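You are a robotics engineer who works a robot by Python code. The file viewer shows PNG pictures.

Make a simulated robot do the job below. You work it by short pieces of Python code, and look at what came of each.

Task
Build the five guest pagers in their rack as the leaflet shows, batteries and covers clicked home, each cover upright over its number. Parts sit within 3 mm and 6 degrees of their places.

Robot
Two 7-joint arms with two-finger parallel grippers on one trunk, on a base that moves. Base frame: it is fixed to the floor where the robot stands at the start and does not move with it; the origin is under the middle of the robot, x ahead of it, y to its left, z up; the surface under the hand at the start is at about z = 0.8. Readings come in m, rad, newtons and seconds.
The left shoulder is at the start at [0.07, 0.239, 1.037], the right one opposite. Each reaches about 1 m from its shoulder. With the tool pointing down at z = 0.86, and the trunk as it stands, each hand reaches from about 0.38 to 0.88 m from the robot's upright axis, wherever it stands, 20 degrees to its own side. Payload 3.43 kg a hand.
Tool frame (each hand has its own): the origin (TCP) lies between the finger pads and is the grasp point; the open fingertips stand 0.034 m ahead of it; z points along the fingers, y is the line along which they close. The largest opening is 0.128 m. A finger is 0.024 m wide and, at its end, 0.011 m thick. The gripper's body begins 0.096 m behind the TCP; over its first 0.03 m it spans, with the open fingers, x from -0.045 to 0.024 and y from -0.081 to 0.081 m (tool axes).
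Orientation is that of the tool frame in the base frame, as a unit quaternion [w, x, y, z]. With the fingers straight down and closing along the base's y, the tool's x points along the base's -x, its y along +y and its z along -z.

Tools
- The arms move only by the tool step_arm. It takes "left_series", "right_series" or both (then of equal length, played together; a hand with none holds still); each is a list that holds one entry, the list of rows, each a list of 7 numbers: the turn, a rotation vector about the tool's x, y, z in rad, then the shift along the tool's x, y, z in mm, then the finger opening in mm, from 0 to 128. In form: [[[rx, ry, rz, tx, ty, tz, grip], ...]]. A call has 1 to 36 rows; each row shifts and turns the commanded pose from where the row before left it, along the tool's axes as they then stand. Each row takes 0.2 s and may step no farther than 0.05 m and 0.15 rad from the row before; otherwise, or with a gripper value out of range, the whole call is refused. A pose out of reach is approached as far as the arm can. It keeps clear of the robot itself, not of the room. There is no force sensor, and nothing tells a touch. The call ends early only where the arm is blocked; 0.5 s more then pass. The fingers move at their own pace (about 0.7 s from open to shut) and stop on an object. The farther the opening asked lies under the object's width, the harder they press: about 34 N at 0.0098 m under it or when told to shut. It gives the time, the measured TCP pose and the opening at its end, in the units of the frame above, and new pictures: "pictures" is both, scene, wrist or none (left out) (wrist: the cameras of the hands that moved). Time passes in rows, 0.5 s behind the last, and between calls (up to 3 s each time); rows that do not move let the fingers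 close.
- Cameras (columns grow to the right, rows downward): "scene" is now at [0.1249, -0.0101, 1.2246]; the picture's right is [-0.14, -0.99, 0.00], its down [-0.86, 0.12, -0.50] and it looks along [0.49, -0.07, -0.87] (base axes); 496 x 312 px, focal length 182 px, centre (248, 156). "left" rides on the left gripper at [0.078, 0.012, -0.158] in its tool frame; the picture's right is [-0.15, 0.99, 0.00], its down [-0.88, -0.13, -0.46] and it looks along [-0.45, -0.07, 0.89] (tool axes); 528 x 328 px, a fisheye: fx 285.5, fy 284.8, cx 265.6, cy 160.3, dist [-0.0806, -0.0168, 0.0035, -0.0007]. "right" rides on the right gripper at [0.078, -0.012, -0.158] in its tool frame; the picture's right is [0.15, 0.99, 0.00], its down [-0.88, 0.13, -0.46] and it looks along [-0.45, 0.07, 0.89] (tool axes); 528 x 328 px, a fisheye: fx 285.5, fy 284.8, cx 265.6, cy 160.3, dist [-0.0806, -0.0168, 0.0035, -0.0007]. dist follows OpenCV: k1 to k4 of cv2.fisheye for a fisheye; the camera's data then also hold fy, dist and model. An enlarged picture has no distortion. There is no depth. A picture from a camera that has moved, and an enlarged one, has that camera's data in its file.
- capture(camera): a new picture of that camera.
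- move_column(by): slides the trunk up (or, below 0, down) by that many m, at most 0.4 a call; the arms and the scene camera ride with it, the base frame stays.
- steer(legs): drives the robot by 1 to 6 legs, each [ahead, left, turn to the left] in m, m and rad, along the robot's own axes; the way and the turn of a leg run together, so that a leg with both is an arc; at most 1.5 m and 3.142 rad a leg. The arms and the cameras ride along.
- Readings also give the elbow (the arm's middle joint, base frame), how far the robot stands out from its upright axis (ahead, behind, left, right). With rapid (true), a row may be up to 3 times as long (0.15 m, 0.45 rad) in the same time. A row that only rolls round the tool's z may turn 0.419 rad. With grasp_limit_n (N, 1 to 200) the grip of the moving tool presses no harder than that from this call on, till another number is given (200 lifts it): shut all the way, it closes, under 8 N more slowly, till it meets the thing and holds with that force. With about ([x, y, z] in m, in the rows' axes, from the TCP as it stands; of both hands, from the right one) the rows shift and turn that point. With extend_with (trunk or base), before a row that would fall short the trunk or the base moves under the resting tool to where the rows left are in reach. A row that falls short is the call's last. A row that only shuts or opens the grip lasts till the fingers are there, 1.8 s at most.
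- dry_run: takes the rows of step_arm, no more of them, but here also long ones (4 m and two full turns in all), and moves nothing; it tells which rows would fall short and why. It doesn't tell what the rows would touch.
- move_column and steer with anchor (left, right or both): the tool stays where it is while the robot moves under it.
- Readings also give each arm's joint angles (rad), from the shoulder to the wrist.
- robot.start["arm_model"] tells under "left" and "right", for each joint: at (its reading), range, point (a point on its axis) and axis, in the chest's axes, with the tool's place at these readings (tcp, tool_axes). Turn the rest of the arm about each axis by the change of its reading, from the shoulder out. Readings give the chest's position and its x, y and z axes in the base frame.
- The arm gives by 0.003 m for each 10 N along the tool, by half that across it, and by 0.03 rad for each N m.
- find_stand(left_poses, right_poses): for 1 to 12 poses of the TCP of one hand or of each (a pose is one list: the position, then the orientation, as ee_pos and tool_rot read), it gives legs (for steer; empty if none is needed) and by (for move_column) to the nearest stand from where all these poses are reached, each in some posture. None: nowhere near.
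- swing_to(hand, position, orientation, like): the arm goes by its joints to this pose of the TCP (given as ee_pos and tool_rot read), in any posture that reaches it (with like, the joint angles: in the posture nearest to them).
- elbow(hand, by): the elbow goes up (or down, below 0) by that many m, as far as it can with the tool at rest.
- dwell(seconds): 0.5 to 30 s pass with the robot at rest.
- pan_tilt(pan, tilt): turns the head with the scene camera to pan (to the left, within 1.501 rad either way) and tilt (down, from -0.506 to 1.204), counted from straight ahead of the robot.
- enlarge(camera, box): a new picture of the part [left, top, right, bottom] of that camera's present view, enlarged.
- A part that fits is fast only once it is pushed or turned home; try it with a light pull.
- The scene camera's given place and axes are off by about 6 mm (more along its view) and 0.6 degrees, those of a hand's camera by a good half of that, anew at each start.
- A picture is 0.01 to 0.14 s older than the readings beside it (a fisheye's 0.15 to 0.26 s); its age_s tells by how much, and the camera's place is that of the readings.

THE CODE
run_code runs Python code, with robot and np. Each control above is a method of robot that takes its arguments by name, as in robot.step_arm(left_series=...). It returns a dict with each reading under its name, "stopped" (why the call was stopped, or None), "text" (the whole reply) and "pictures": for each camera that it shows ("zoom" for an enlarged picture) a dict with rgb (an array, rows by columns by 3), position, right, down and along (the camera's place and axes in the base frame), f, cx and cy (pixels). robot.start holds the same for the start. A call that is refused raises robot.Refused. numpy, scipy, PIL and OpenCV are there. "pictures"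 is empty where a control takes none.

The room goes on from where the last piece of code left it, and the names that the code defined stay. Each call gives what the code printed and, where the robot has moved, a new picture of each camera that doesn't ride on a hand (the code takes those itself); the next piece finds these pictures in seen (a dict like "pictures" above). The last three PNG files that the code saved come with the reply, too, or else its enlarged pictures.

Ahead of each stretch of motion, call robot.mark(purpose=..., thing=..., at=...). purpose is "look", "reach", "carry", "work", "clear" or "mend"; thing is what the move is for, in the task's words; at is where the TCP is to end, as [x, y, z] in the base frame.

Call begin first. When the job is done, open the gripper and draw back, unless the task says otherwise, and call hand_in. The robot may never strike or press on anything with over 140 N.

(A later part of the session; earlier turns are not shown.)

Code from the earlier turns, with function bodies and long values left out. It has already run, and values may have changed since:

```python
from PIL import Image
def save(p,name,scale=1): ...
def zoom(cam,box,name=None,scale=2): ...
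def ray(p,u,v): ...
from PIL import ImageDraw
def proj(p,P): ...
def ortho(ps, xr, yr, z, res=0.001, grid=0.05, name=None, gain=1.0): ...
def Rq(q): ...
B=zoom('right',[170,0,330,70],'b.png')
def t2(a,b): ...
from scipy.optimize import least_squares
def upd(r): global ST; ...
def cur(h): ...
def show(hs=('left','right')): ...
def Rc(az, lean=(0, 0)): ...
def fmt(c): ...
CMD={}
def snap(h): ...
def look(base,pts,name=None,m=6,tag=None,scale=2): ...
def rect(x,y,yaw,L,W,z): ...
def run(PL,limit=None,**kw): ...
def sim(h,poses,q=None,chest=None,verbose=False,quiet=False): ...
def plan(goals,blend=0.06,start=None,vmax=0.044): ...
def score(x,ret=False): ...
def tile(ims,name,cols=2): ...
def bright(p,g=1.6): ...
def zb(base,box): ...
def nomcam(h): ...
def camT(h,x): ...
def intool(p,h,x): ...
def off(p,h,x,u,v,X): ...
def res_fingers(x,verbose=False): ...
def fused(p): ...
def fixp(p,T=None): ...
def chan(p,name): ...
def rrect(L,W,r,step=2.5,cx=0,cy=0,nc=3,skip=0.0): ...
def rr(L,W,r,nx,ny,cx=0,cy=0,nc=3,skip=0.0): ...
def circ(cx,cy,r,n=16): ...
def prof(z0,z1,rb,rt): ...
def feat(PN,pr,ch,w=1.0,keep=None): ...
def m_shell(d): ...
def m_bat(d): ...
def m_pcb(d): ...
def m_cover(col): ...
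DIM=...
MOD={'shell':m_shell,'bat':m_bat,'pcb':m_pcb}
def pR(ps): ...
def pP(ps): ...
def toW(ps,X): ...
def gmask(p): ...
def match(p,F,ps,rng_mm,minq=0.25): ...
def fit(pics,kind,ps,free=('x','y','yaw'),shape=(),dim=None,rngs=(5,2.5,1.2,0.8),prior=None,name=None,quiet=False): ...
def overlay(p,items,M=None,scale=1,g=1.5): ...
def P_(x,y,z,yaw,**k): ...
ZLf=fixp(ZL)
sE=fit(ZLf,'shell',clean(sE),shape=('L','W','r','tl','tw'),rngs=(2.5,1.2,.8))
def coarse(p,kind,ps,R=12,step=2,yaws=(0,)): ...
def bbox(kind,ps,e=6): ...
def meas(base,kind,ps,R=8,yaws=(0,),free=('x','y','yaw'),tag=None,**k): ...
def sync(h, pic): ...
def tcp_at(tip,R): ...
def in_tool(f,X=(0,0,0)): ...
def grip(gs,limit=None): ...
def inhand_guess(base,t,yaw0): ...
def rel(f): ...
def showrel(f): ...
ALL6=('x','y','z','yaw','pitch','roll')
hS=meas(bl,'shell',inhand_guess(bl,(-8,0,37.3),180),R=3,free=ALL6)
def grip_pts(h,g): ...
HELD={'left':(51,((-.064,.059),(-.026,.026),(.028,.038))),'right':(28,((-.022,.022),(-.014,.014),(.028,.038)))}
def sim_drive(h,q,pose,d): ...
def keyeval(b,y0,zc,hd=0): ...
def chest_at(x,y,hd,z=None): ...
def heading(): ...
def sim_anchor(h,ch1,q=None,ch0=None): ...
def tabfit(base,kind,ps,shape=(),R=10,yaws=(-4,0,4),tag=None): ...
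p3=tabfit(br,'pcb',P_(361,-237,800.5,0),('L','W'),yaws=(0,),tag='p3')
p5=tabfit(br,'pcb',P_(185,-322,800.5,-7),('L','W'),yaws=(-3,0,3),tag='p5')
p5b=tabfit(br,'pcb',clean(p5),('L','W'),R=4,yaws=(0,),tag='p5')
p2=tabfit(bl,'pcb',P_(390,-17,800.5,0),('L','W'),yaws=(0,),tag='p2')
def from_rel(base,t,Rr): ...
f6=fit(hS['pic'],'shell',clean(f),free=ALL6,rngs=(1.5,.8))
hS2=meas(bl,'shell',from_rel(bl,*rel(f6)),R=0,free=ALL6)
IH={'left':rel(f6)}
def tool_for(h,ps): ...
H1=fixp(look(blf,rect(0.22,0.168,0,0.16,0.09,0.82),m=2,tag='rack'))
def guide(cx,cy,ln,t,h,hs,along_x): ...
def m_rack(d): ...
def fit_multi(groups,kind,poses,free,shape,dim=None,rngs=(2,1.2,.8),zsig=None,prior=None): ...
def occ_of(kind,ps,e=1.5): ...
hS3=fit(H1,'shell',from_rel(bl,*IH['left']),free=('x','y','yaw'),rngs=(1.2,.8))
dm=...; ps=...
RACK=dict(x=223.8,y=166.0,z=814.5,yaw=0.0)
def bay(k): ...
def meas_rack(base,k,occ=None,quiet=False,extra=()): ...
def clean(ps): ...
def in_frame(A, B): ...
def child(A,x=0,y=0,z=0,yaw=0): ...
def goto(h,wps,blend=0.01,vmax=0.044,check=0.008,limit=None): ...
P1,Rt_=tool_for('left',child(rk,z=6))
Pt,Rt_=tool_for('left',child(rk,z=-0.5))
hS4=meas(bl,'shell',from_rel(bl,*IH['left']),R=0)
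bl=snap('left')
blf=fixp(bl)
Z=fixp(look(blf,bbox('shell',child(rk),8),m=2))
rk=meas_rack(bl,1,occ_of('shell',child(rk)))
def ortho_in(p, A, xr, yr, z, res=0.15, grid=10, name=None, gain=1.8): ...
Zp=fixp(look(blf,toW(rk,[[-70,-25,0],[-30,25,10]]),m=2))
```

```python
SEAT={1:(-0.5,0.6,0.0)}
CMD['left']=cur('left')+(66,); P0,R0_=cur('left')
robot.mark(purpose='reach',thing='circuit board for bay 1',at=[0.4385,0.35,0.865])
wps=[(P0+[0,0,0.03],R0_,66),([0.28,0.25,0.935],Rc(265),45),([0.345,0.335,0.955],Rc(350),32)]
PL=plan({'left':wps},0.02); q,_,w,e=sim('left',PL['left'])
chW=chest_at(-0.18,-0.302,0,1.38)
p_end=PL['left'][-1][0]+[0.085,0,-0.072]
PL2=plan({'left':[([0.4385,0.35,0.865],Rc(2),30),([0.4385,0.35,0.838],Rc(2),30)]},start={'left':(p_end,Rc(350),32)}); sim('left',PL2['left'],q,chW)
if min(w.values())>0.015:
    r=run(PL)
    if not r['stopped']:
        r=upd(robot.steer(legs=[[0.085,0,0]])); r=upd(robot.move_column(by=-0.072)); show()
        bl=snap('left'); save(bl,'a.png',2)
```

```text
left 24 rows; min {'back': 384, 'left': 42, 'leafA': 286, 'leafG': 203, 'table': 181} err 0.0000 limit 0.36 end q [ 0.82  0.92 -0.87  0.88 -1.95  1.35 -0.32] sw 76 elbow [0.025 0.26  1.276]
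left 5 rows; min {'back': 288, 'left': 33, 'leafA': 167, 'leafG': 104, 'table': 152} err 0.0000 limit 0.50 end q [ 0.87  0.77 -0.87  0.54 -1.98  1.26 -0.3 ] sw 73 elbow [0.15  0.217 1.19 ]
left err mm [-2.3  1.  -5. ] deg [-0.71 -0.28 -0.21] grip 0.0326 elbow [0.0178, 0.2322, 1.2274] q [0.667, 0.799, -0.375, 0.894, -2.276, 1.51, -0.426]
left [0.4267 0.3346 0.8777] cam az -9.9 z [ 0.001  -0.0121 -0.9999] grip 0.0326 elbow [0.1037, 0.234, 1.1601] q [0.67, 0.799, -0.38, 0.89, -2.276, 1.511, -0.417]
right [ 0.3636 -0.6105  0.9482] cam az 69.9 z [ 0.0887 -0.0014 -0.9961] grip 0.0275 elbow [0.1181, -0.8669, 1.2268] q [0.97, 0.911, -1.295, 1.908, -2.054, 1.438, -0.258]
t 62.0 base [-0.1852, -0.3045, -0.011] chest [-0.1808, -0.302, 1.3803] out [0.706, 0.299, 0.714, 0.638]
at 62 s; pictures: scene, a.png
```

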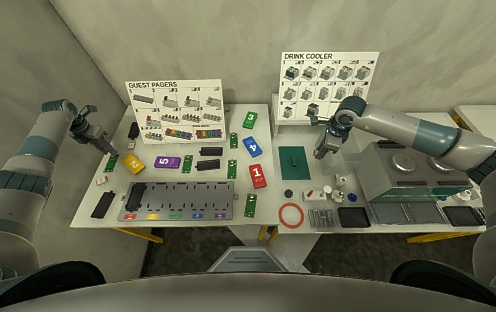

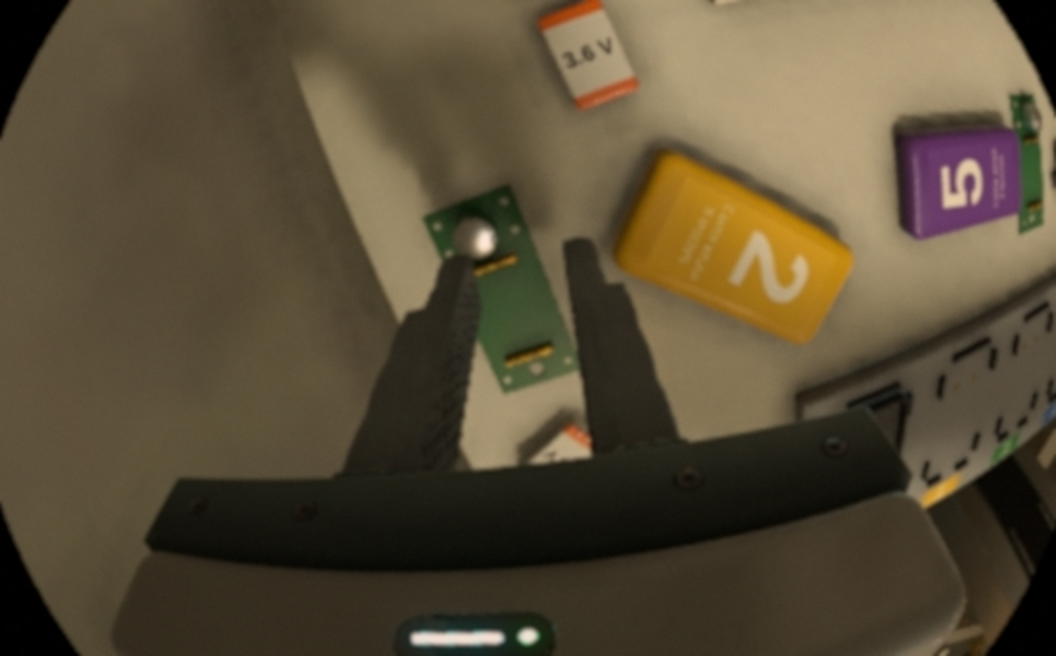

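```python
_chan0=chan
def chan(p,name):
    if name=='notgreen':
        if '_notgreen' not in p: p['_notgreen']=-_chan0(p,'green')
        return p['_notgreen']
    return _chan0(p,name)
def m_pcb(d):
    out=[feat(rr(d['L'],d['W'],0.01,24,10,nc=0,skip=1.5),[0,d['H']],'green',.4)]
    X=[];N=[]
    for x in (d['p1'],d['p2'],d['p3']):
        for s in (1,-1):
            f=feat(rr(d['ps'],d['ps'],0.01,2,2,cx=x,cy=s*d['py'],nc=0,skip=.5),[0,d['H']],'light'); X.append(f['X']); N.append(f['N'])
    out.append(dict(X=np.vstack(X),N=np.vstack(N),ch='light',w=1.,maxr=1.5))
    if d.get('full'):
        out.append(feat(circ(d['mx'],0,d['mr'],20),[0,d['mh']],'notgreen',.5))
        out.append(feat(circ(d['hx'],0,d['hr'],12),[0,d['H']],'notgreen',.5))
        for c in (d['c1'],d['c2']): out.append(feat(rr(d['ct'],d['cw'],.01,1,8,cx=c,nc=0,skip=.4),[0,d['ch']],'orange',.5))
    return out
MOD['pcb']=m_pcb; DIM['pcb'].update(L=100,W=42,mx=36.6,mr=8.8,mh=13.5,hx=-42,hr=3.7,c1=-30.3,c2=18.8,ct=2.5,cw=24,ch=7.5)
p1=meas(bl,'pcb',P_(400.8,348.5,800.5,1.9),R=8,tag='p1')
G=[p1,p2,p3,p5b,p5]
ps_,dm=fit_multi([[g['pic']] for g in G],'pcb',[clean(g) for g in G],('x','y','z','yaw'),('p1','p2','p3','py','ps','mx','mr','mh','hx','hr','c1','c2','ct','cw','ch'),dim=dict(DIM['pcb'],full=1),rngs=(1.8,1.2,.8))
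tile([overlay(g['pic'],[('pcb',p,dm)]) for g,p in list(zip(G,ps_))[:4]],'a.png')
save(bright(p5['pic']),'b.png',2)
```

```text
pcb {'x': 401.41, 'y': 349.92, 'z': 800.5, 'yaw': 2.21, 'n': 74.0, 'rms': 0.22} of 78 {}
{'x': 400.57, 'y': 350.24, 'z': 798.3, 'yaw': 2.12}
{'x': 392.83, 'y': -15.94, 'z': 801.28, 'yaw': 0.06}
{'x': 363.19, 'y': -235.66, 'z': 801.42, 'yaw': -0.25}
{'x': 187.54, 'y': -319.41, 'z': 801.14, 'yaw': -9.83}
{'x': 188.07, 'y': -320.0, 'z': 800.45, 'yaw': -9.93}
{'p1': -42.4, 'p2': 29.31, 'p3': 43.27, 'py': 15.96, 'ps': 2.85, 'mx': 35.48, 'mr': 9.04, 'mh': 14.24, 'hx': -41.54, 'hr': 3.37, 'c1': -31.0, 'c2': 18.05, 'ct': 2.75, 'cw': 24.26, 'ch': 6.54} rms 0.07941051195717366 826
at 62 s; pictures: a.png, b.png
```

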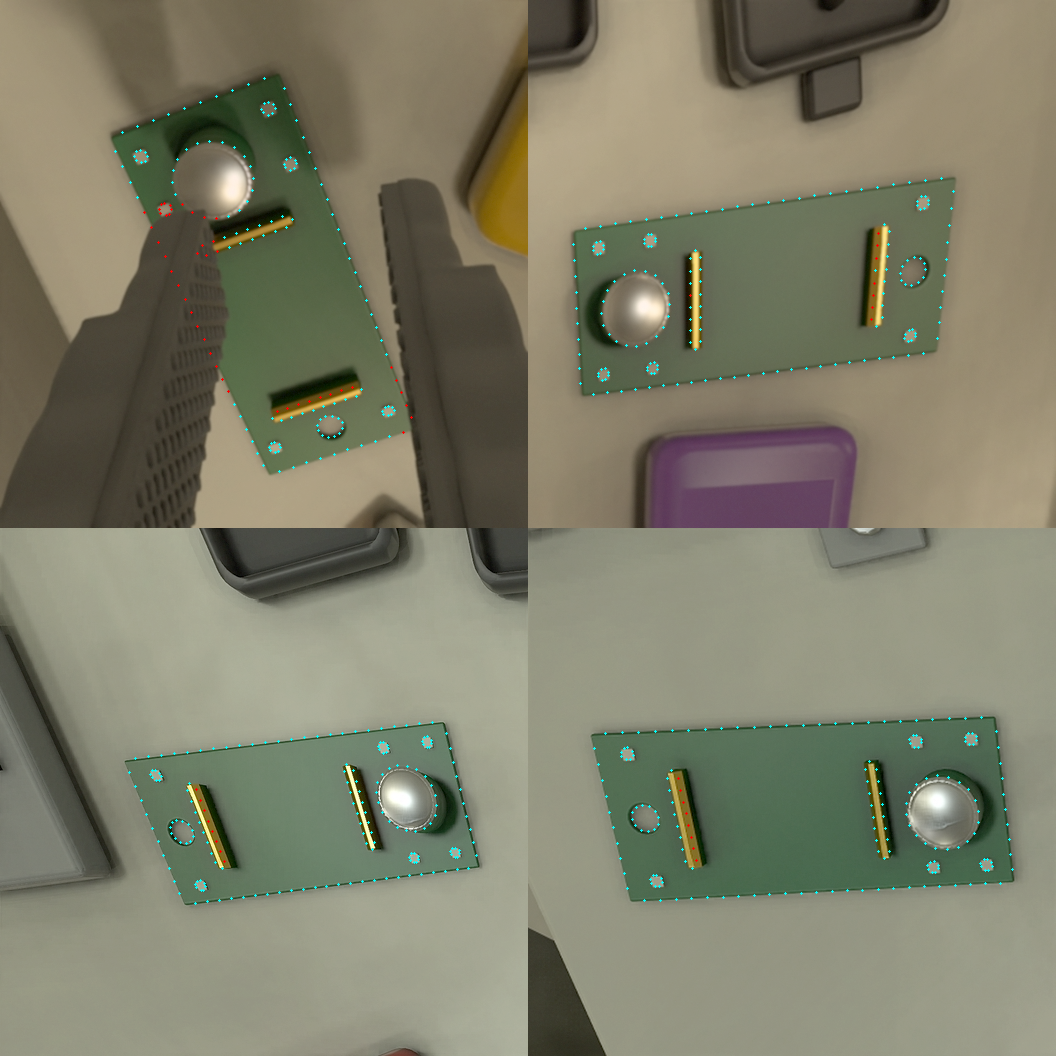

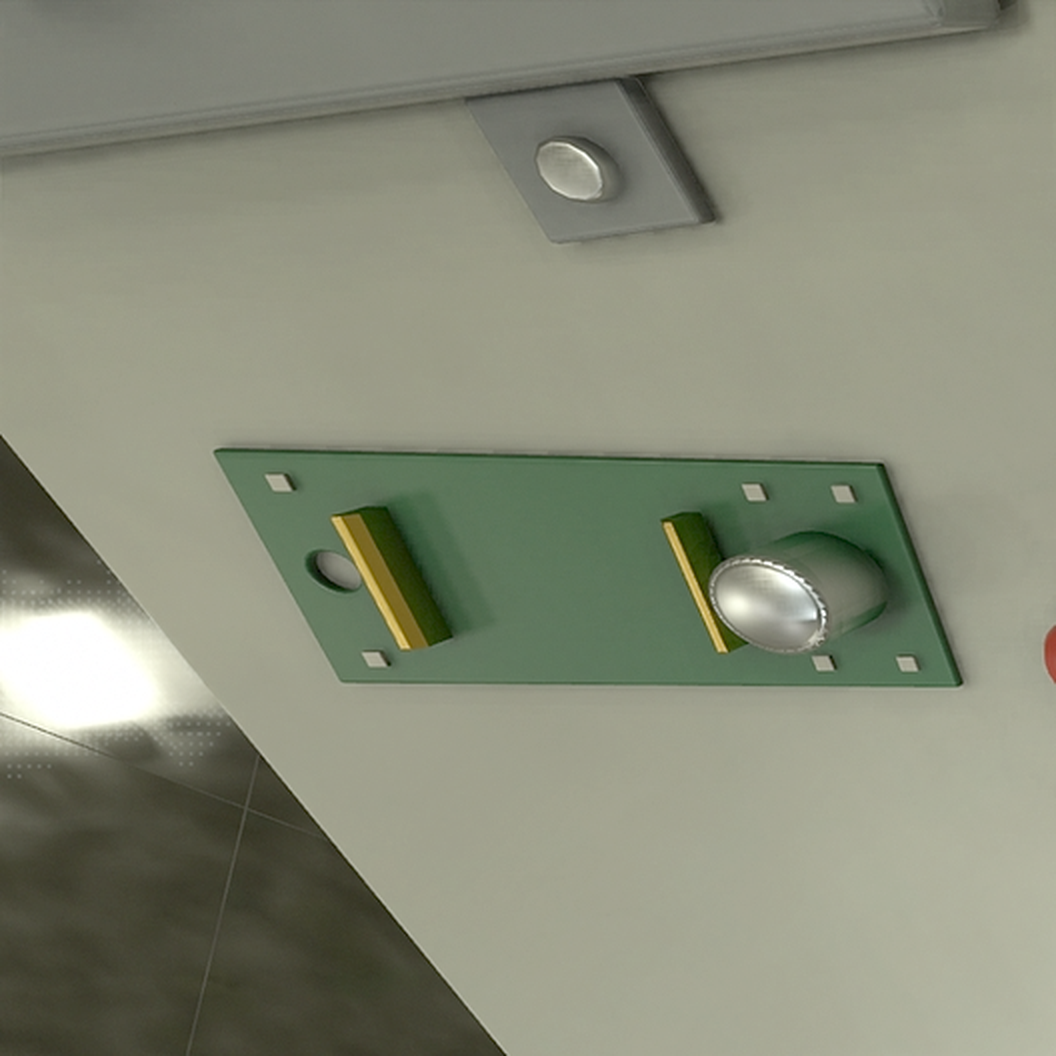

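```python
DIM['pcb'].update(p1=-42.,p2=29.8,p3=43.8,py=16.,ps=2.85,mx=36.0,mr=9.,mh=14.2,hx=-41.5,hr=3.4,c1=-30.5,c2=18.55,ct=2.75,cw=24.2,ch=6.6)
XYZY=('x','y','z','yaw')
def refit(f,kind,free=XYZY,**k):
    g=fit(f['pic'],kind,clean(f),free=free,rngs=(1.5,1,.8),**k); g['pic']=f['pic']; return g
p1=refit(p1,'pcb')
cY=tabfit(bl,'yellow',P_(385,243,800.5,228),('L','W','r')); bt2=meas(bl,'bat',P_(497,288,800.5,4),R=10,yaws=(-4,0,4))
def grasp_pose(f,X,daz=0,lean=(0,0)):
    R=Rc(f['yaw']+daz,lean); return tcp_at(toW(f,[X])[0],R),R
sync('left',p1['pic']); CMD['left']=CMD['left'][:2]+(32,)
Pg,Rg=grasp_pose(p1,(36,0,7.2))
r=goto('left',[(Pg+[0,0,.016],Rg,32),(Pg,Rg,32,7)],vmax=0.02)
bl=snap('left'); p1b=meas(bl,'pcb',clean(p1),R=3,free=XYZY); print(in_tool(p1b,(36,0,14.2))); showrel(p1b); tile([p1b['img'],cY['img']],'a.png')
```

```text
pcb {'x': 400.06, 'y': 350.27, 'z': 798.12, 'yaw': 2.09, 'n': 88.0, 'rms': 0.15} of 88 {}
yellow {'x': 391.34, 'y': 238.69, 'z': 800.5, 'yaw': 230.06, 'n': 108.0, 'rms': 0.04} of 110 {'L': 112.28, 'W': 55.75, 'r': 8.01}
bat {'x': 496.57, 'y': 282.23, 'z': 800.5, 'yaw': 5.78, 'n': 40.0, 'rms': 0.21} of 60 {}
left err mm [2.  0.7 0.9] deg [-0.24  0.45  0.09] grip 0.0326 elbow [0.1436, 0.2056, 1.1658] q [0.785, 0.716, -0.407, 0.574, -2.337, 1.377, -0.361]
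pcb {'x': 400.19, 'y': 351.16, 'z': 799.26, 'yaw': 2.3, 'n': 44.0, 'rms': 0.07} of 50 {}
[-0.9911 -0.0191 27.5754]
  in tool [-36.9    0.02  42.01] ypr [ 0.13 -0.37  0.2 ]
at 64 s; pictures: scene, a.png
```

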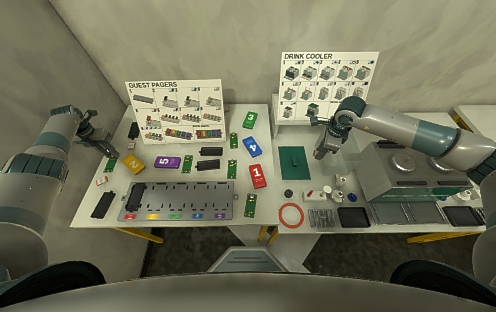

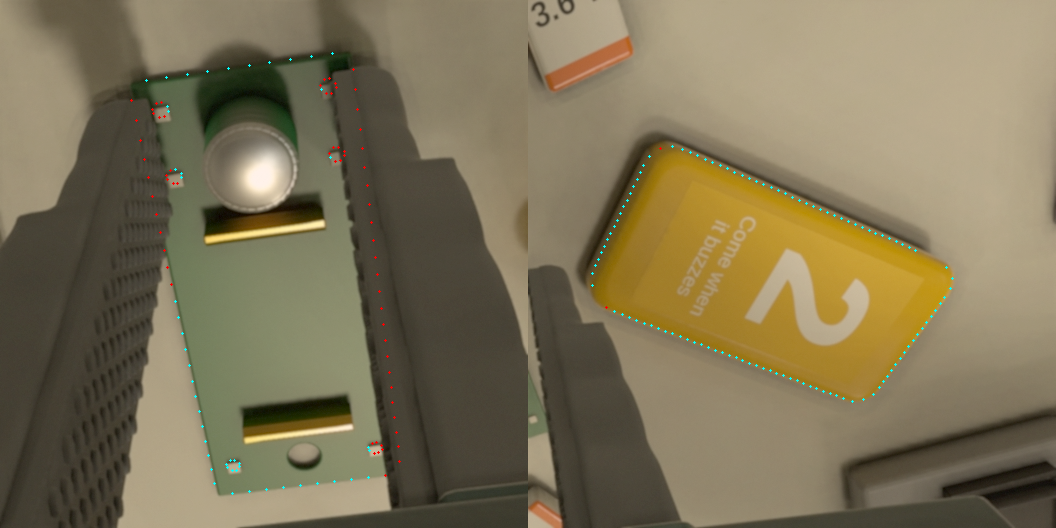

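```python
grip({'left':0},20); HELD['left']=(18,((-.087,.014),(-.021,.021),(.034,.042)))
IH['left']=rel(p1b); sync('left',p1b['pic'])
robot.mark(purpose='carry',thing='circuit board into shell 1',at=[0.26,0.166,0.86])
P0,R0_=CMD['left'][:2]
Pt,Rt_=tool_for('left',child(bay(1),-0.5,0.6,20))
r=goto('left',[(P0+[-0.004,-0.003,0.05],R0_,0),(Pt+[0.01,0.01,0.022],Rt_,0),(Pt,Rt_,0)],blend=0.03)
bl=snap('left'); save(bl,'b.png',2)
hP=meas(bl,'pcb',from_rel(bl,*IH['left']),R=0,dim=dict(DIM['pcb'],full=1)); showrel(hP)
rk=meas_rack(bl,1,occ_of('pcb',hP)+occ_of('shell',bay(1))); print(in_frame(rk,hP)); tile([hP['img'],rk['img']],'a.png')
```

```text
left grip 0.0167
left err mm [ 0.1 -3.7 -2.6] deg [ 0.2  -0.26 -0.09] grip 0.0167 elbow [-0.0631, 0.2602, 1.1052] q [0.052, 0.883, -0.213, 1.871, -2.269, 1.651, 0.372]
pcb {'x': 224.2, 'y': 165.28, 'z': 831.88, 'yaw': 2.61, 'pitch': -0.25, 'roll': 0.25, 'n': 28.0, 'rms': 0.16} of 31 {}
  in tool [-36.2   -2.24  42.01] ypr [ 2.83 -0.37  0.19]
rack {'x': 222.51, 'y': 166.22, 'z': 813.67, 'yaw': -0.03, 'pitch': 0.02, 'roll': 0.01, 'n': 107.0, 'rms': 0.09} of 126 {}
(array([ 1.6894, -0.9339, 18.2078]), array([ 2.6326, -0.2701,  0.2423]))
at 67 s; pictures: scene, b.png, a.png
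```

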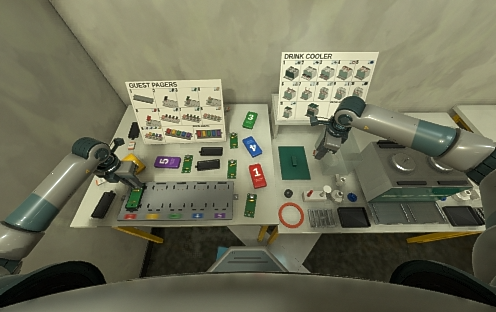

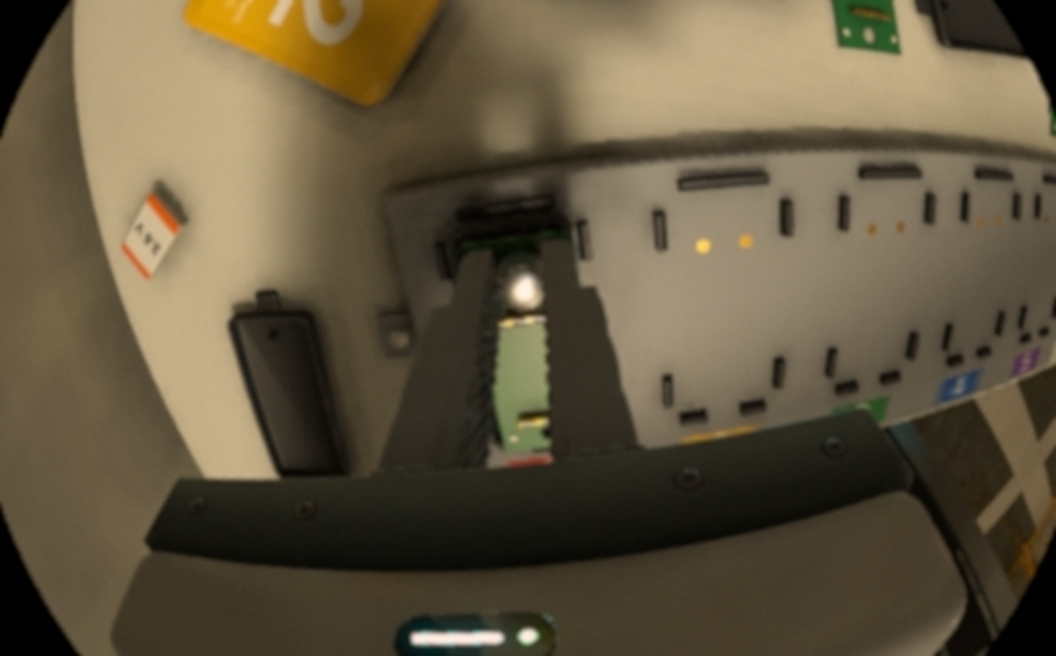

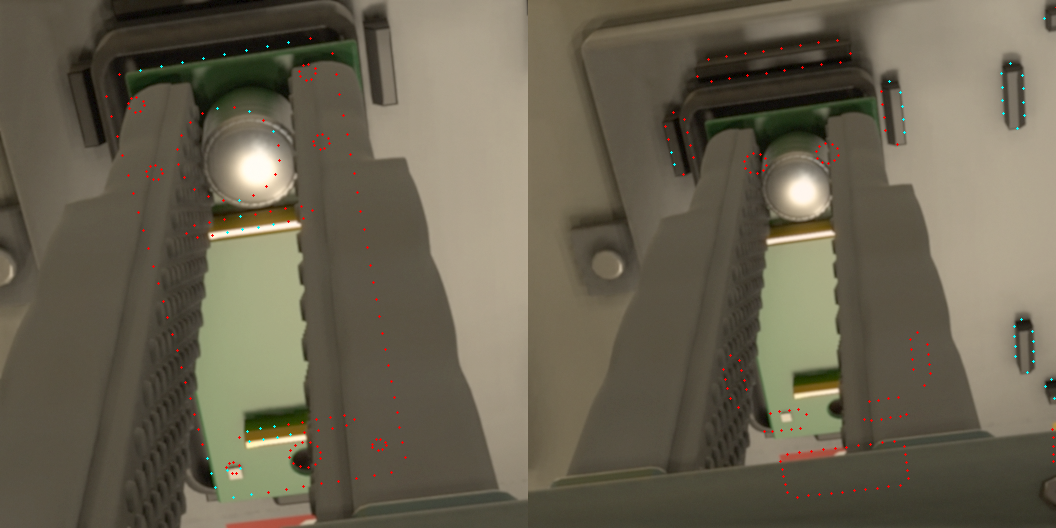

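```python
blf=fixp(bl); g0=from_rel(bl,*IH['left'])
Ze=fixp(look(blf,toW(g0,[[-56,-10,0],[-26,26,7]]),m=1)); Zf=fixp(look(blf,toW(g0,[[62,-30,0],[20,30,10]]),m=1))
def wire(p,items,g=1.5,scale=1):
    im=Image.fromarray(bright(p,g)['rgb']); im=im.resize((im.width*scale,im.height*scale),Image.BICUBIC); d=ImageDraw.Draw(im)
    for X,col in items:
        for a,b in (proj(p,X)*scale-0.5): d.ellipse([a-.6,b-.6,a+.6,b+.6],fill=col)
    return im
def pcb_pts(g):
    d=DIM['pcb']; F=m_pcb(dict(d,full=1)); return [(toW(g,f['X'][:,0]),(255,0,0)) for f in F]
tile([wire(Ze,pcb_pts(g0)),wire(Zf,pcb_pts(g0))],'a.png')
print(in_frame(rk,g0))
```

```text
(array([ 0.9853, -3.1872, 18.2079]), array([-0.0635, -0.2706,  0.2434]))
at 67 s; pictures: a.png
```

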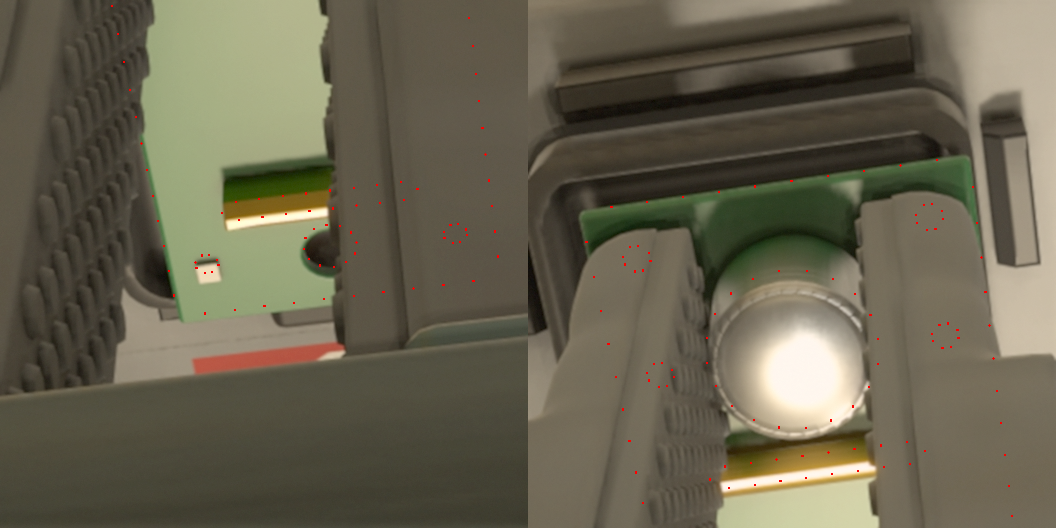

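```python
t,Rr=IH['left']; IH['left']=(t+np.array([0.0004,0,-0.001]),Rr)
def held_pose(h,base): return from_rel(base,*IH[h])
def align(h,rk,x,y,z,yaw=0,via=None,v=6):
    sync(h,rk['pic']); Pt,Rt_=tool_for(h,child(rk,x,y,z,yaw)); w=[]
    if via is not None: w.append((tool_for(h,child(rk,x,y,via,yaw))[0],Rt_,CMD[h][2],8))
    return goto(h,w+[(Pt,Rt_,CMD[h][2],v)],blend=0.002)
def check_bay(h,k,kind,shell=True):
    b=snap(h); g=held_pose(h,b); rk=meas_rack(b,k,occ_of(kind,g)+(occ_of('shell',bay(k)) if shell else [])+occ_done(k),quiet=True)
    t,a=in_frame(rk,g); print(kind,'in bay',k,t.round(2),a.round(2),'| rack',[round(rk[c],1) for c in 'xyz'],'n',rk['n'],'rms %.2f'%rk['rms']); return b,g,rk
FILL={1:'shell'}
def occ_done(k):
    o=[]
    for j,w in FILL.items():
        if j==k: continue
        o+=occ_of('shell',bay(j))
        if w=='cover': o+=occ_of('red',child(bay(j),z=4))
    return o
r=align('left',rk,-0.6,0.6,12,via=15)
bl,g0,rk=check_bay('left',1,'pcb')
blf=fixp(bl); Ze=fixp(look(blf,toW(g0,[[-56,-10,0],[-26,26,7]]),m=1)); Zf=fixp(look(blf,toW(g0,[[62,-30,0],[20,30,10]]),m=1))
tile([wire(Ze,pcb_pts(g0)),wire(Zf,pcb_pts(g0))],'a.png')
```

```text
left err mm [-0.7  2.3  1.6] deg [-0.27  0.06 -0.07] grip 0.0167 elbow [-0.07, 0.2634, 1.1098] q [0.038, 0.888, -0.206, 1.848, -2.26, 1.627, 0.351]
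pcb in bay 1 [-1.44  2.24 12.14] [-0.07 -0.04 -0.25] | rack [np.float64(222.0), np.float64(166.5), np.float64(815.6)] n 107 rms 0.09
at 69 s; pictures: scene, a.png
```

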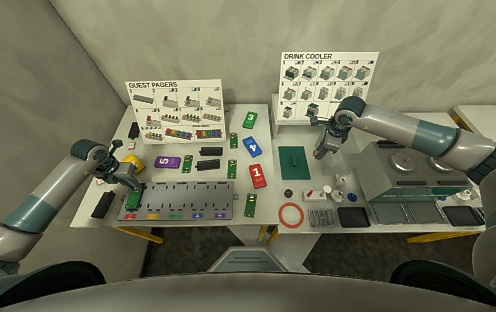

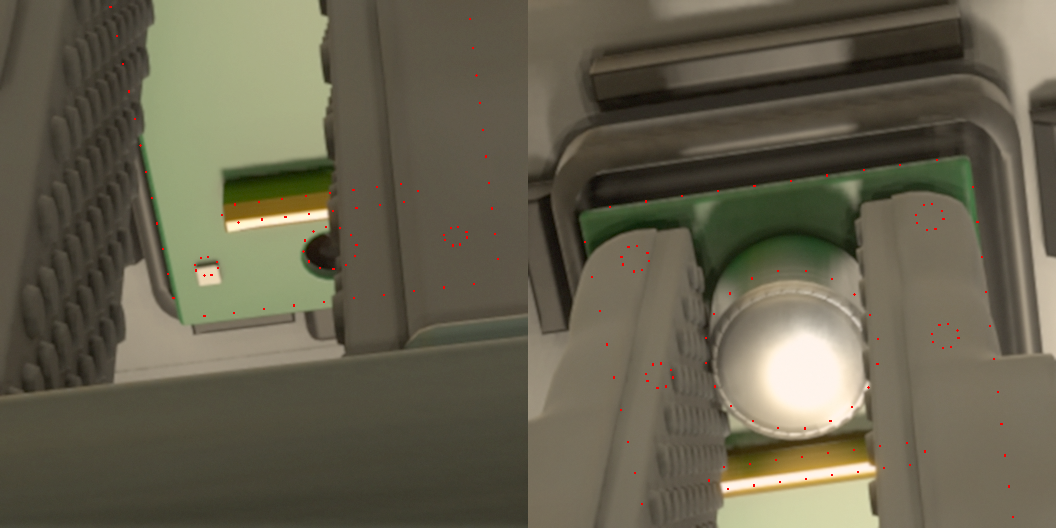

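```python
def align2(h,rk,g,x,y,z,yaw=0,via=None,v=4,gain=0.7):
    t,a=in_frame(rk,g); return align(h,rk,x+(1-gain)*(t[0]-x),y+(1-gain)*(t[1]-y),z,yaw+(1-gain)*(a[0]-yaw),via,v)
r=align2('left',rk,g0,-0.6,0.6,1.7,via=10.5)
bl,g0,rk=check_bay('left',1,'pcb')
blf=fixp(bl); Ze=fixp(look(blf,toW(g0,[[-56,-10,0],[-26,26,7]]),m=1)); Zf=fixp(look(blf,toW(g0,[[62,-30,0],[20,30,10]]),m=1))
tile([wire(Ze,pcb_pts(g0)),wire(Zf,pcb_pts(g0))],'a.png')
```

```text
left err mm [0.8 0.4 3.7] deg [ 0.18 -0.2   0.07] grip 0.0167 elbow [-0.0665, 0.2602, 1.105] q [0.04, 0.881, -0.216, 1.834, -2.274, 1.614, 0.347]
pcb in bay 1 [-1.13  2.03  6.82] [-0.02 -0.14  0.23] | rack [np.float64(222.6), np.float64(166.8), np.float64(815.1)] n 103 rms 0.08
at 70 s; pictures: scene, a.png
```

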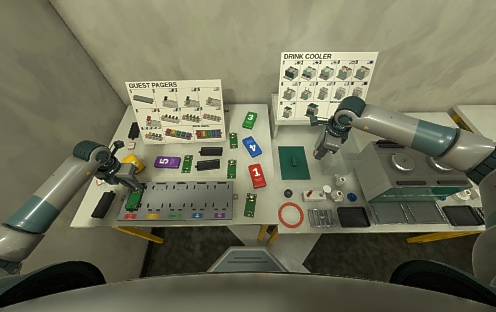

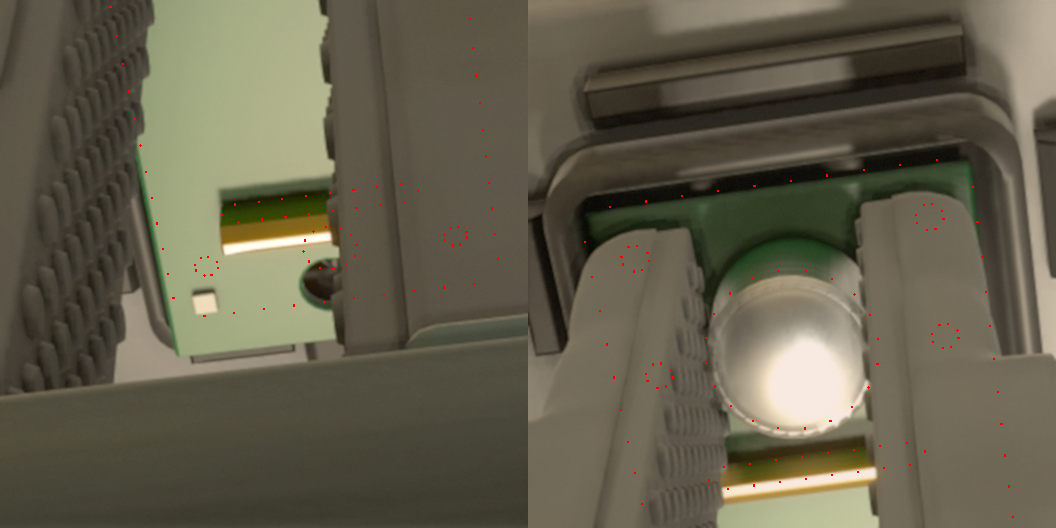

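```python
Zh=fixp(look(blf,toW(g0,[[-50,-6,4],[-36,8,4]]),m=1))
zs=zoom('scene',[118,176,152,214])
tile([bright(Zh,2.0)],'a.png',1); Image.open('a.png').resize((1056,1056),Image.LANCZOS).save('a.png')
save(bright(zs,1.6),'b.png',2)
def pnp(obs,ps,free,prior={}):
    def res(x):
        a={**ps,**dict(zip(free,x))}; o=[]
        for p,u,v,X in obs:
            oo,d=ray(p,u,v); w=toW(a,[X])[0]-oo; o+=list((w-d*(w@d))*1000)
        return np.r_[o,[0.1*(a[k]-ps[k])/s for k,s in prior.items()]]
    s=least_squares(res,[ps[k] for k in free]); print('pnp rms',np.sqrt(np.mean(s.fun**2)).round(2)); return {**ps,**dict(zip(free,s.x))}
g1=pnp([(Ze,204.5,302,(-42,16,1.8)),(Ze,178,357,(-50,21,1.6)),(Zf,588-528,216,(50,21,1.6)),(Zf,968-528,165,(50,-21,1.6)),(Zf,790-528,360,(36,0,14.2))],g0,ALL6)
print(in_frame(rk,g1))
for X in ((50,21,0),(50,-21,0),(-50,21,0),(-50,-21,0),(-41.8,0,0)): print(X,in_frame(rk,child(g1,*X))[0].round(1))
```

```text
pnp rms 0.22
(array([-2.8711,  2.0907,  8.8729]), array([-0.1794,  4.4396, -1.8077]))
(50, 21, 0) [47.  22.9  4.3]
(50, -21, 0) [ 47.  -19.1   5.7]
(-50, 21, 0) [-52.7  23.2  12.1]
(-50, -21, 0) [-52.7 -18.7  13.4]
(-41.8, 0, 0) [-44.5   2.2  12.1]
at 70 s; pictures: a.png, b.png
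```

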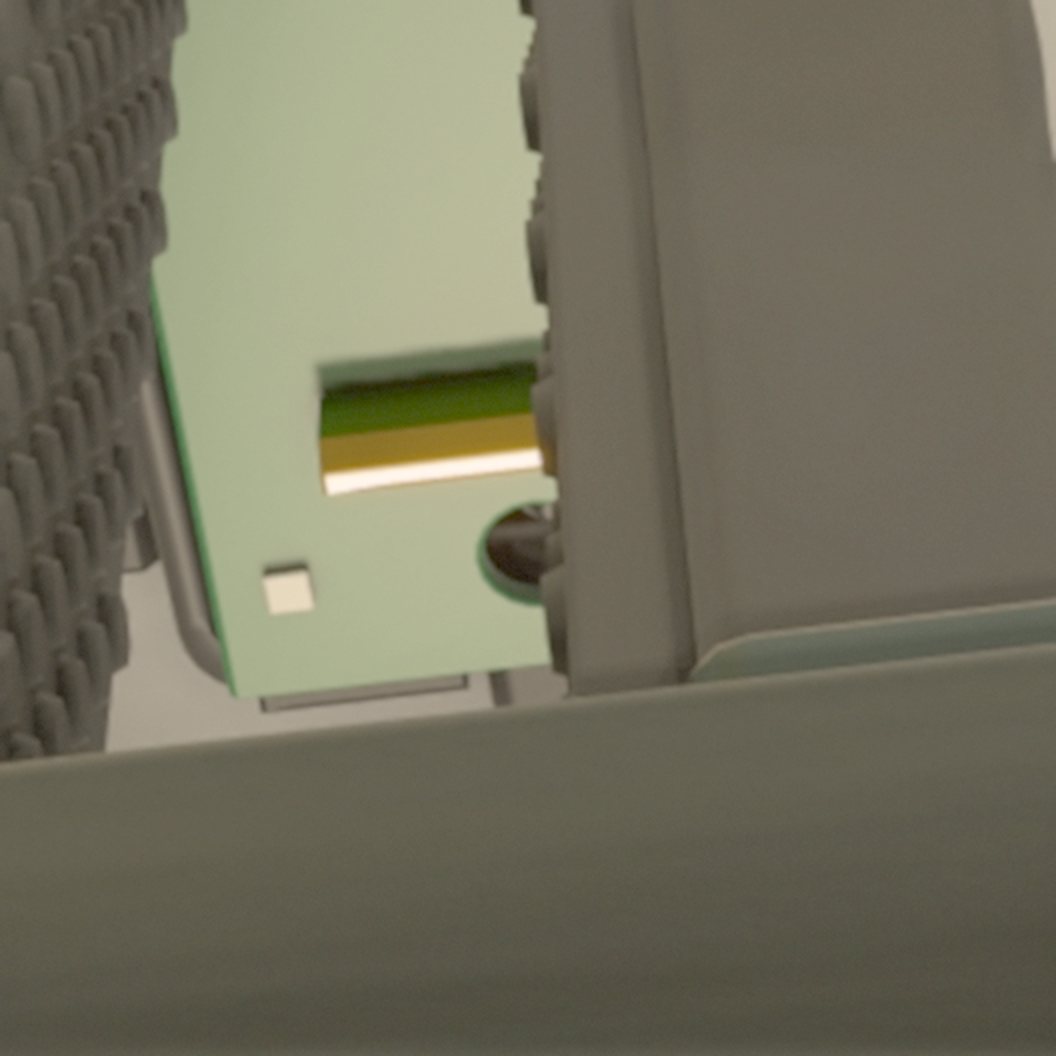

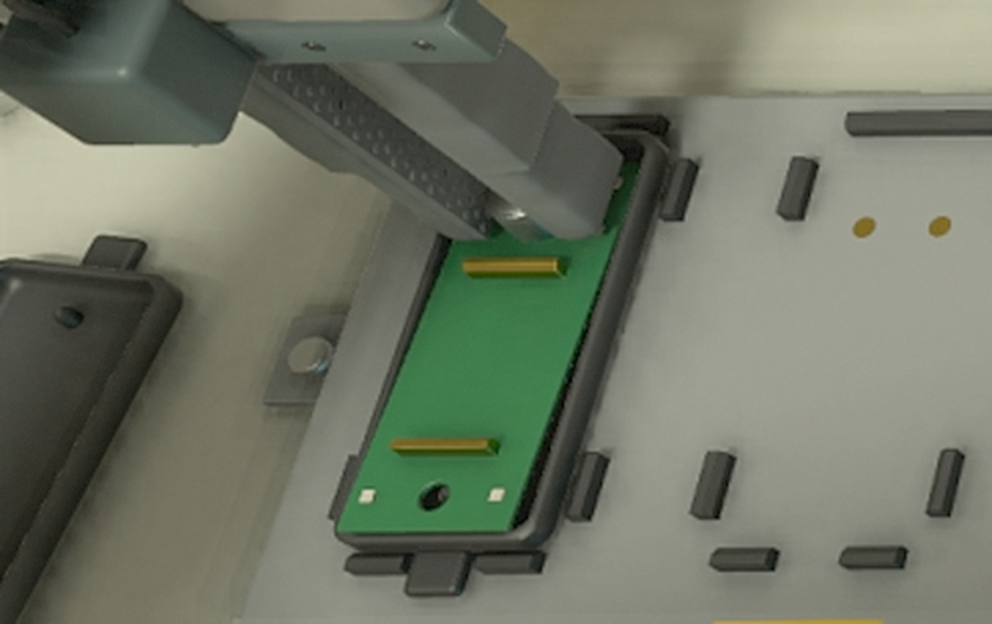

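```python
def m_shell2(d):
    out=m_shell(d)
    out[0]['w']=out[1]['w']=d.get('ow',1.)
    out.append(feat(rr(d['Li'],d['Wi'],d['ri'],24,10),[0,d['H']-d['di']],'dark',1.)); out[-1]['maxr']=1.2
    return out
MOD['shell2']=m_shell2; DIM['shell2']=dict(DIM['shell'],H=11.,Li=104.,Wi=44.7,ri=3.,di=0.3)
sC=meas(bl,'shell',P_(190,303,800.5,173),R=10,yaws=(-4,0,4))
Bq=dict(B); Bq['h']='right'; Bq['tool']=(np.array(robot.start['right_ee_pos']),Rq(robot.start['right_tool_rot'])); Bq['grip']=.128; Bq=fixp(Bq)
sB=fit(Bq,'shell',coarse(Bq,'shell',P_(381,-123,800.5,-82),10,2,(-3,0,3)),rngs=(2.5,1.5)); sA=fit(Bq,'shell',coarse(Bq,'shell',P_(460,-132,800.5,-90),10,2,(-3,0,3)),rngs=(2.5,1.5))
# pin tip in three views of shell E / bay 1
def pin_in(f,p,u,v):
    o,d=ray(p,u,v); Rm=pR(f).as_matrix(); return Rm.T@(o-pP(f))*1000,Rm.T@d
rays=[pin_in(sE,ZLf,497/2,334/2),pin_in(f6,hS['pic'],519/2,337/2),pin_in(sB,Bq,611/2,186/2),pin_in(sA,Bq,534/2,600/2),pin_in(sC,sC['pic'],264,264)]
tile([bright(sC['pic'],2),overlay(Bq,[('shell',sB,None),('shell',sA,None)])],'a.png')
for o,d in rays[:4]: print([(o+d*(z_-o[2])/d[2])[:2].round(1) for z_ in (9,11,13)])
ps_,dm=fit_multi([[hS['pic']],[hS2['pic']],[sC['pic']],[Bq],[Bq],[ZLf]],'shell2',[clean(f6),clean(hS2),clean(sC),clean(sB),clean(sA),clean(sE)],('x','y','yaw'),('L','W','H','Li','Wi','ri','rt'),rngs=(1.5,1,.8))
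tile([overlay(p,[('shell2',q,dm)],g=2) for p,q in zip([hS['pic'],sC['pic'],Bq,ZLf],[ps_[0],ps_[2],ps_[3],ps_[5]])],'b.png')
```

```text
shell {'x': 194.75, 'y': 301.01, 'z': 800.5, 'yaw': 172.58, 'n': 37.0, 'rms': 0.28} of 59 {}
shell {'x': 383.93, 'y': -121.77, 'z': 800.5, 'yaw': -82.4, 'n': 37.0, 'rms': 0.7} of 104 {}
shell {'x': 461.02, 'y': -129.94, 'z': 800.5, 'yaw': -90.59, 'n': 77.0, 'rms': 0.24} of 98 {}
[array([-42.1,   1. ]), array([-42.5,   1.3]), array([-43. ,   1.6])]
[array([-42.2,   0.3]), array([-42.7,   0.6]), array([-43.1,   0.8])]
[array([-42.3,  -1.6]), array([-42.3,  -1.3]), array([-42.3,  -1. ])]
[array([-42.4,  -2.1]), array([-42.5,  -2.2]), array([-42.6,  -2.2])]
{'x': 755.13, 'y': 328.29, 'z': 848.64, 'yaw': 89.87, 'pitch': 0.04, 'roll': 0.19}
{'x': 487.82, 'y': 67.42, 'z': 897.71, 'yaw': 91.91, 'pitch': -0.83, 'roll': 0.2}
{'x': 195.22, 'y': 300.5, 'z': 800.5, 'yaw': 173.06}
{'x': 382.89, 'y': -121.29, 'z': 800.5, 'yaw': -82.75}
{'x': 461.0, 'y': -129.18, 'z': 800.5, 'yaw': -90.55}
{'x': 754.36, 'y': 328.93, 'z': 800.0, 'yaw': 89.9}
{'L': 108.77, 'W': 50.56, 'H': 12.47, 'Li': 104.6, 'Wi': 44.24, 'ri': 3.3, 'rt': 4.43} rms 0.15240937807561605 811
at 70 s; pictures: a.png, b.png
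```

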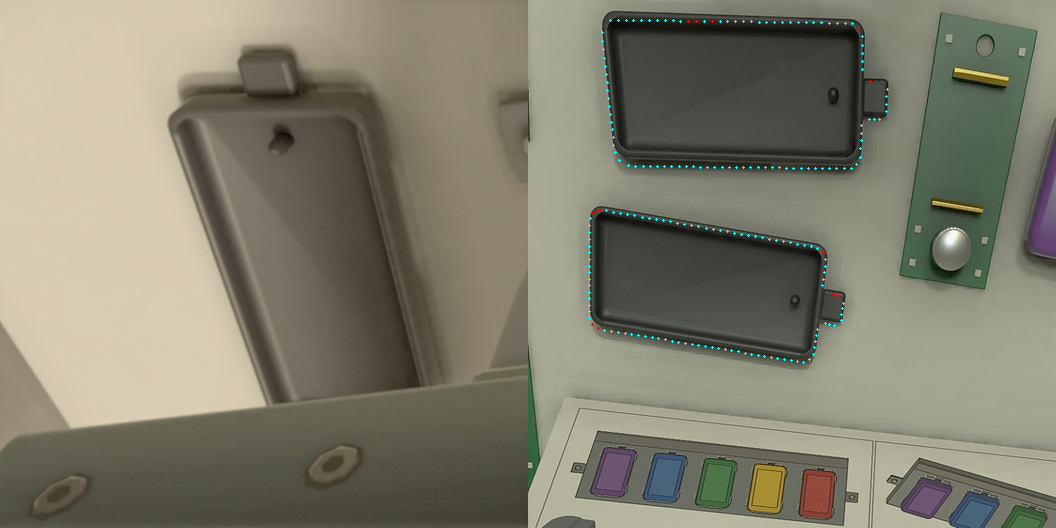

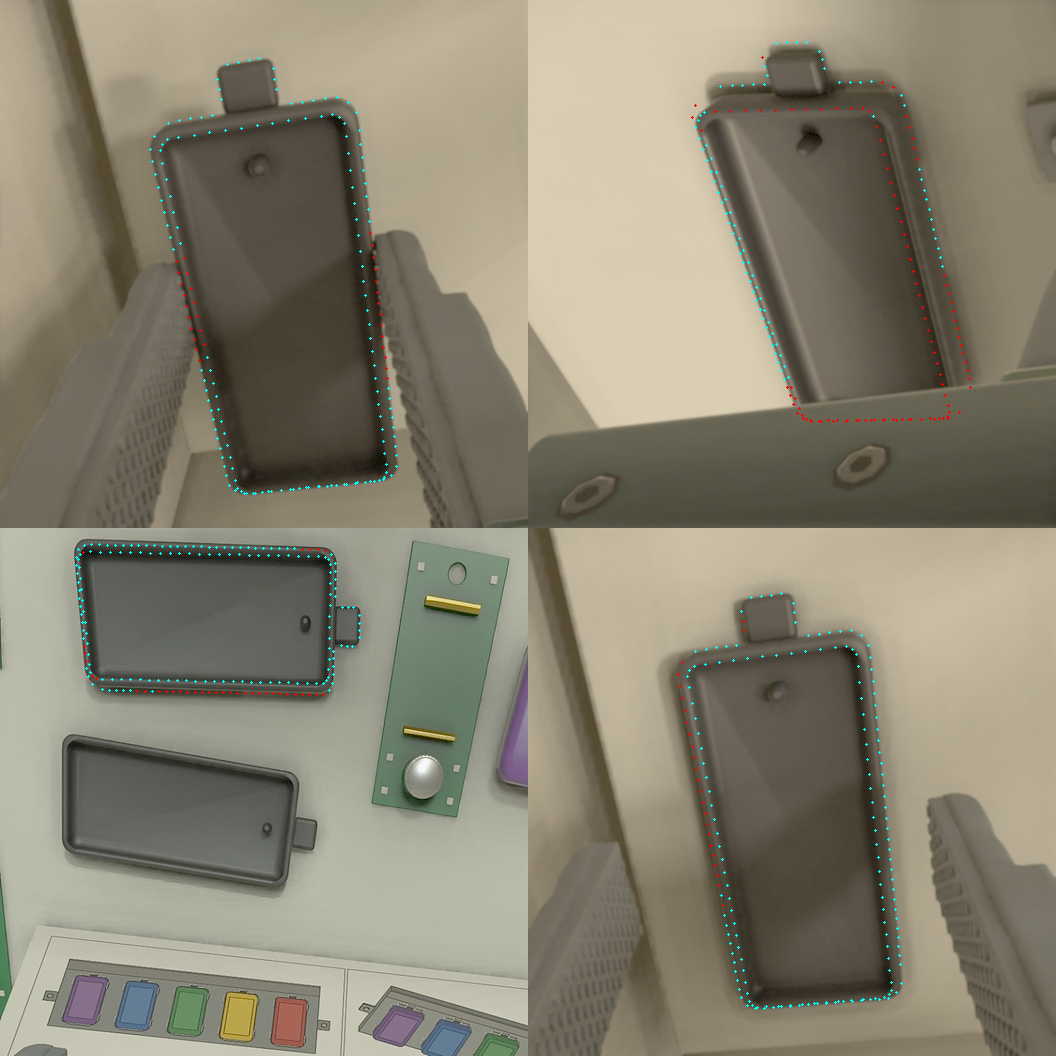

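```python
robot.mark(purpose='mend',thing='circuit board caught on the rim',at=list(CMD['left'][0]+[0,0,.009]))
P0,R0_=CMD['left'][:2]
r=goto('left',[(P0+[0.0008,-0.0003,0.009],R0_,0,5)])
bl,g0,rk=check_bay('left',1,'pcb')
def pcb_zooms(b,g):
    bf=fixp(b); return fixp(look(bf,toW(g,[[-56,-10,0],[-26,26,7]]),m=1)),fixp(look(bf,toW(g,[[62,-30,0],[20,30,10]]),m=1))
Ze,Zf=pcb_zooms(bl,g0)
tile([wire(Ze,pcb_pts(g0)),wire(Zf,pcb_pts(g0))],'a.png')
zs=zoom('scene',[118,176,152,214]); save(bright(zs,1.6),'b.png',2)
```

```text
left err mm [ 0.3  1.1 -3.7] deg [ 0.18 -0.08  0.19] grip 0.0167 elbow [-0.0661, 0.2626, 1.1055] q [0.044, 0.883, -0.218, 1.84, -2.272, 1.623, 0.354]
pcb in bay 1 [-0.18  2.49  7.2 ] [ 0.13 -0.02  0.16] | rack [np.float64(222.1), np.float64(165.5), np.float64(815.5)] n 103 rms 0.08
at 71 s; pictures: scene, a.png, b.png
```

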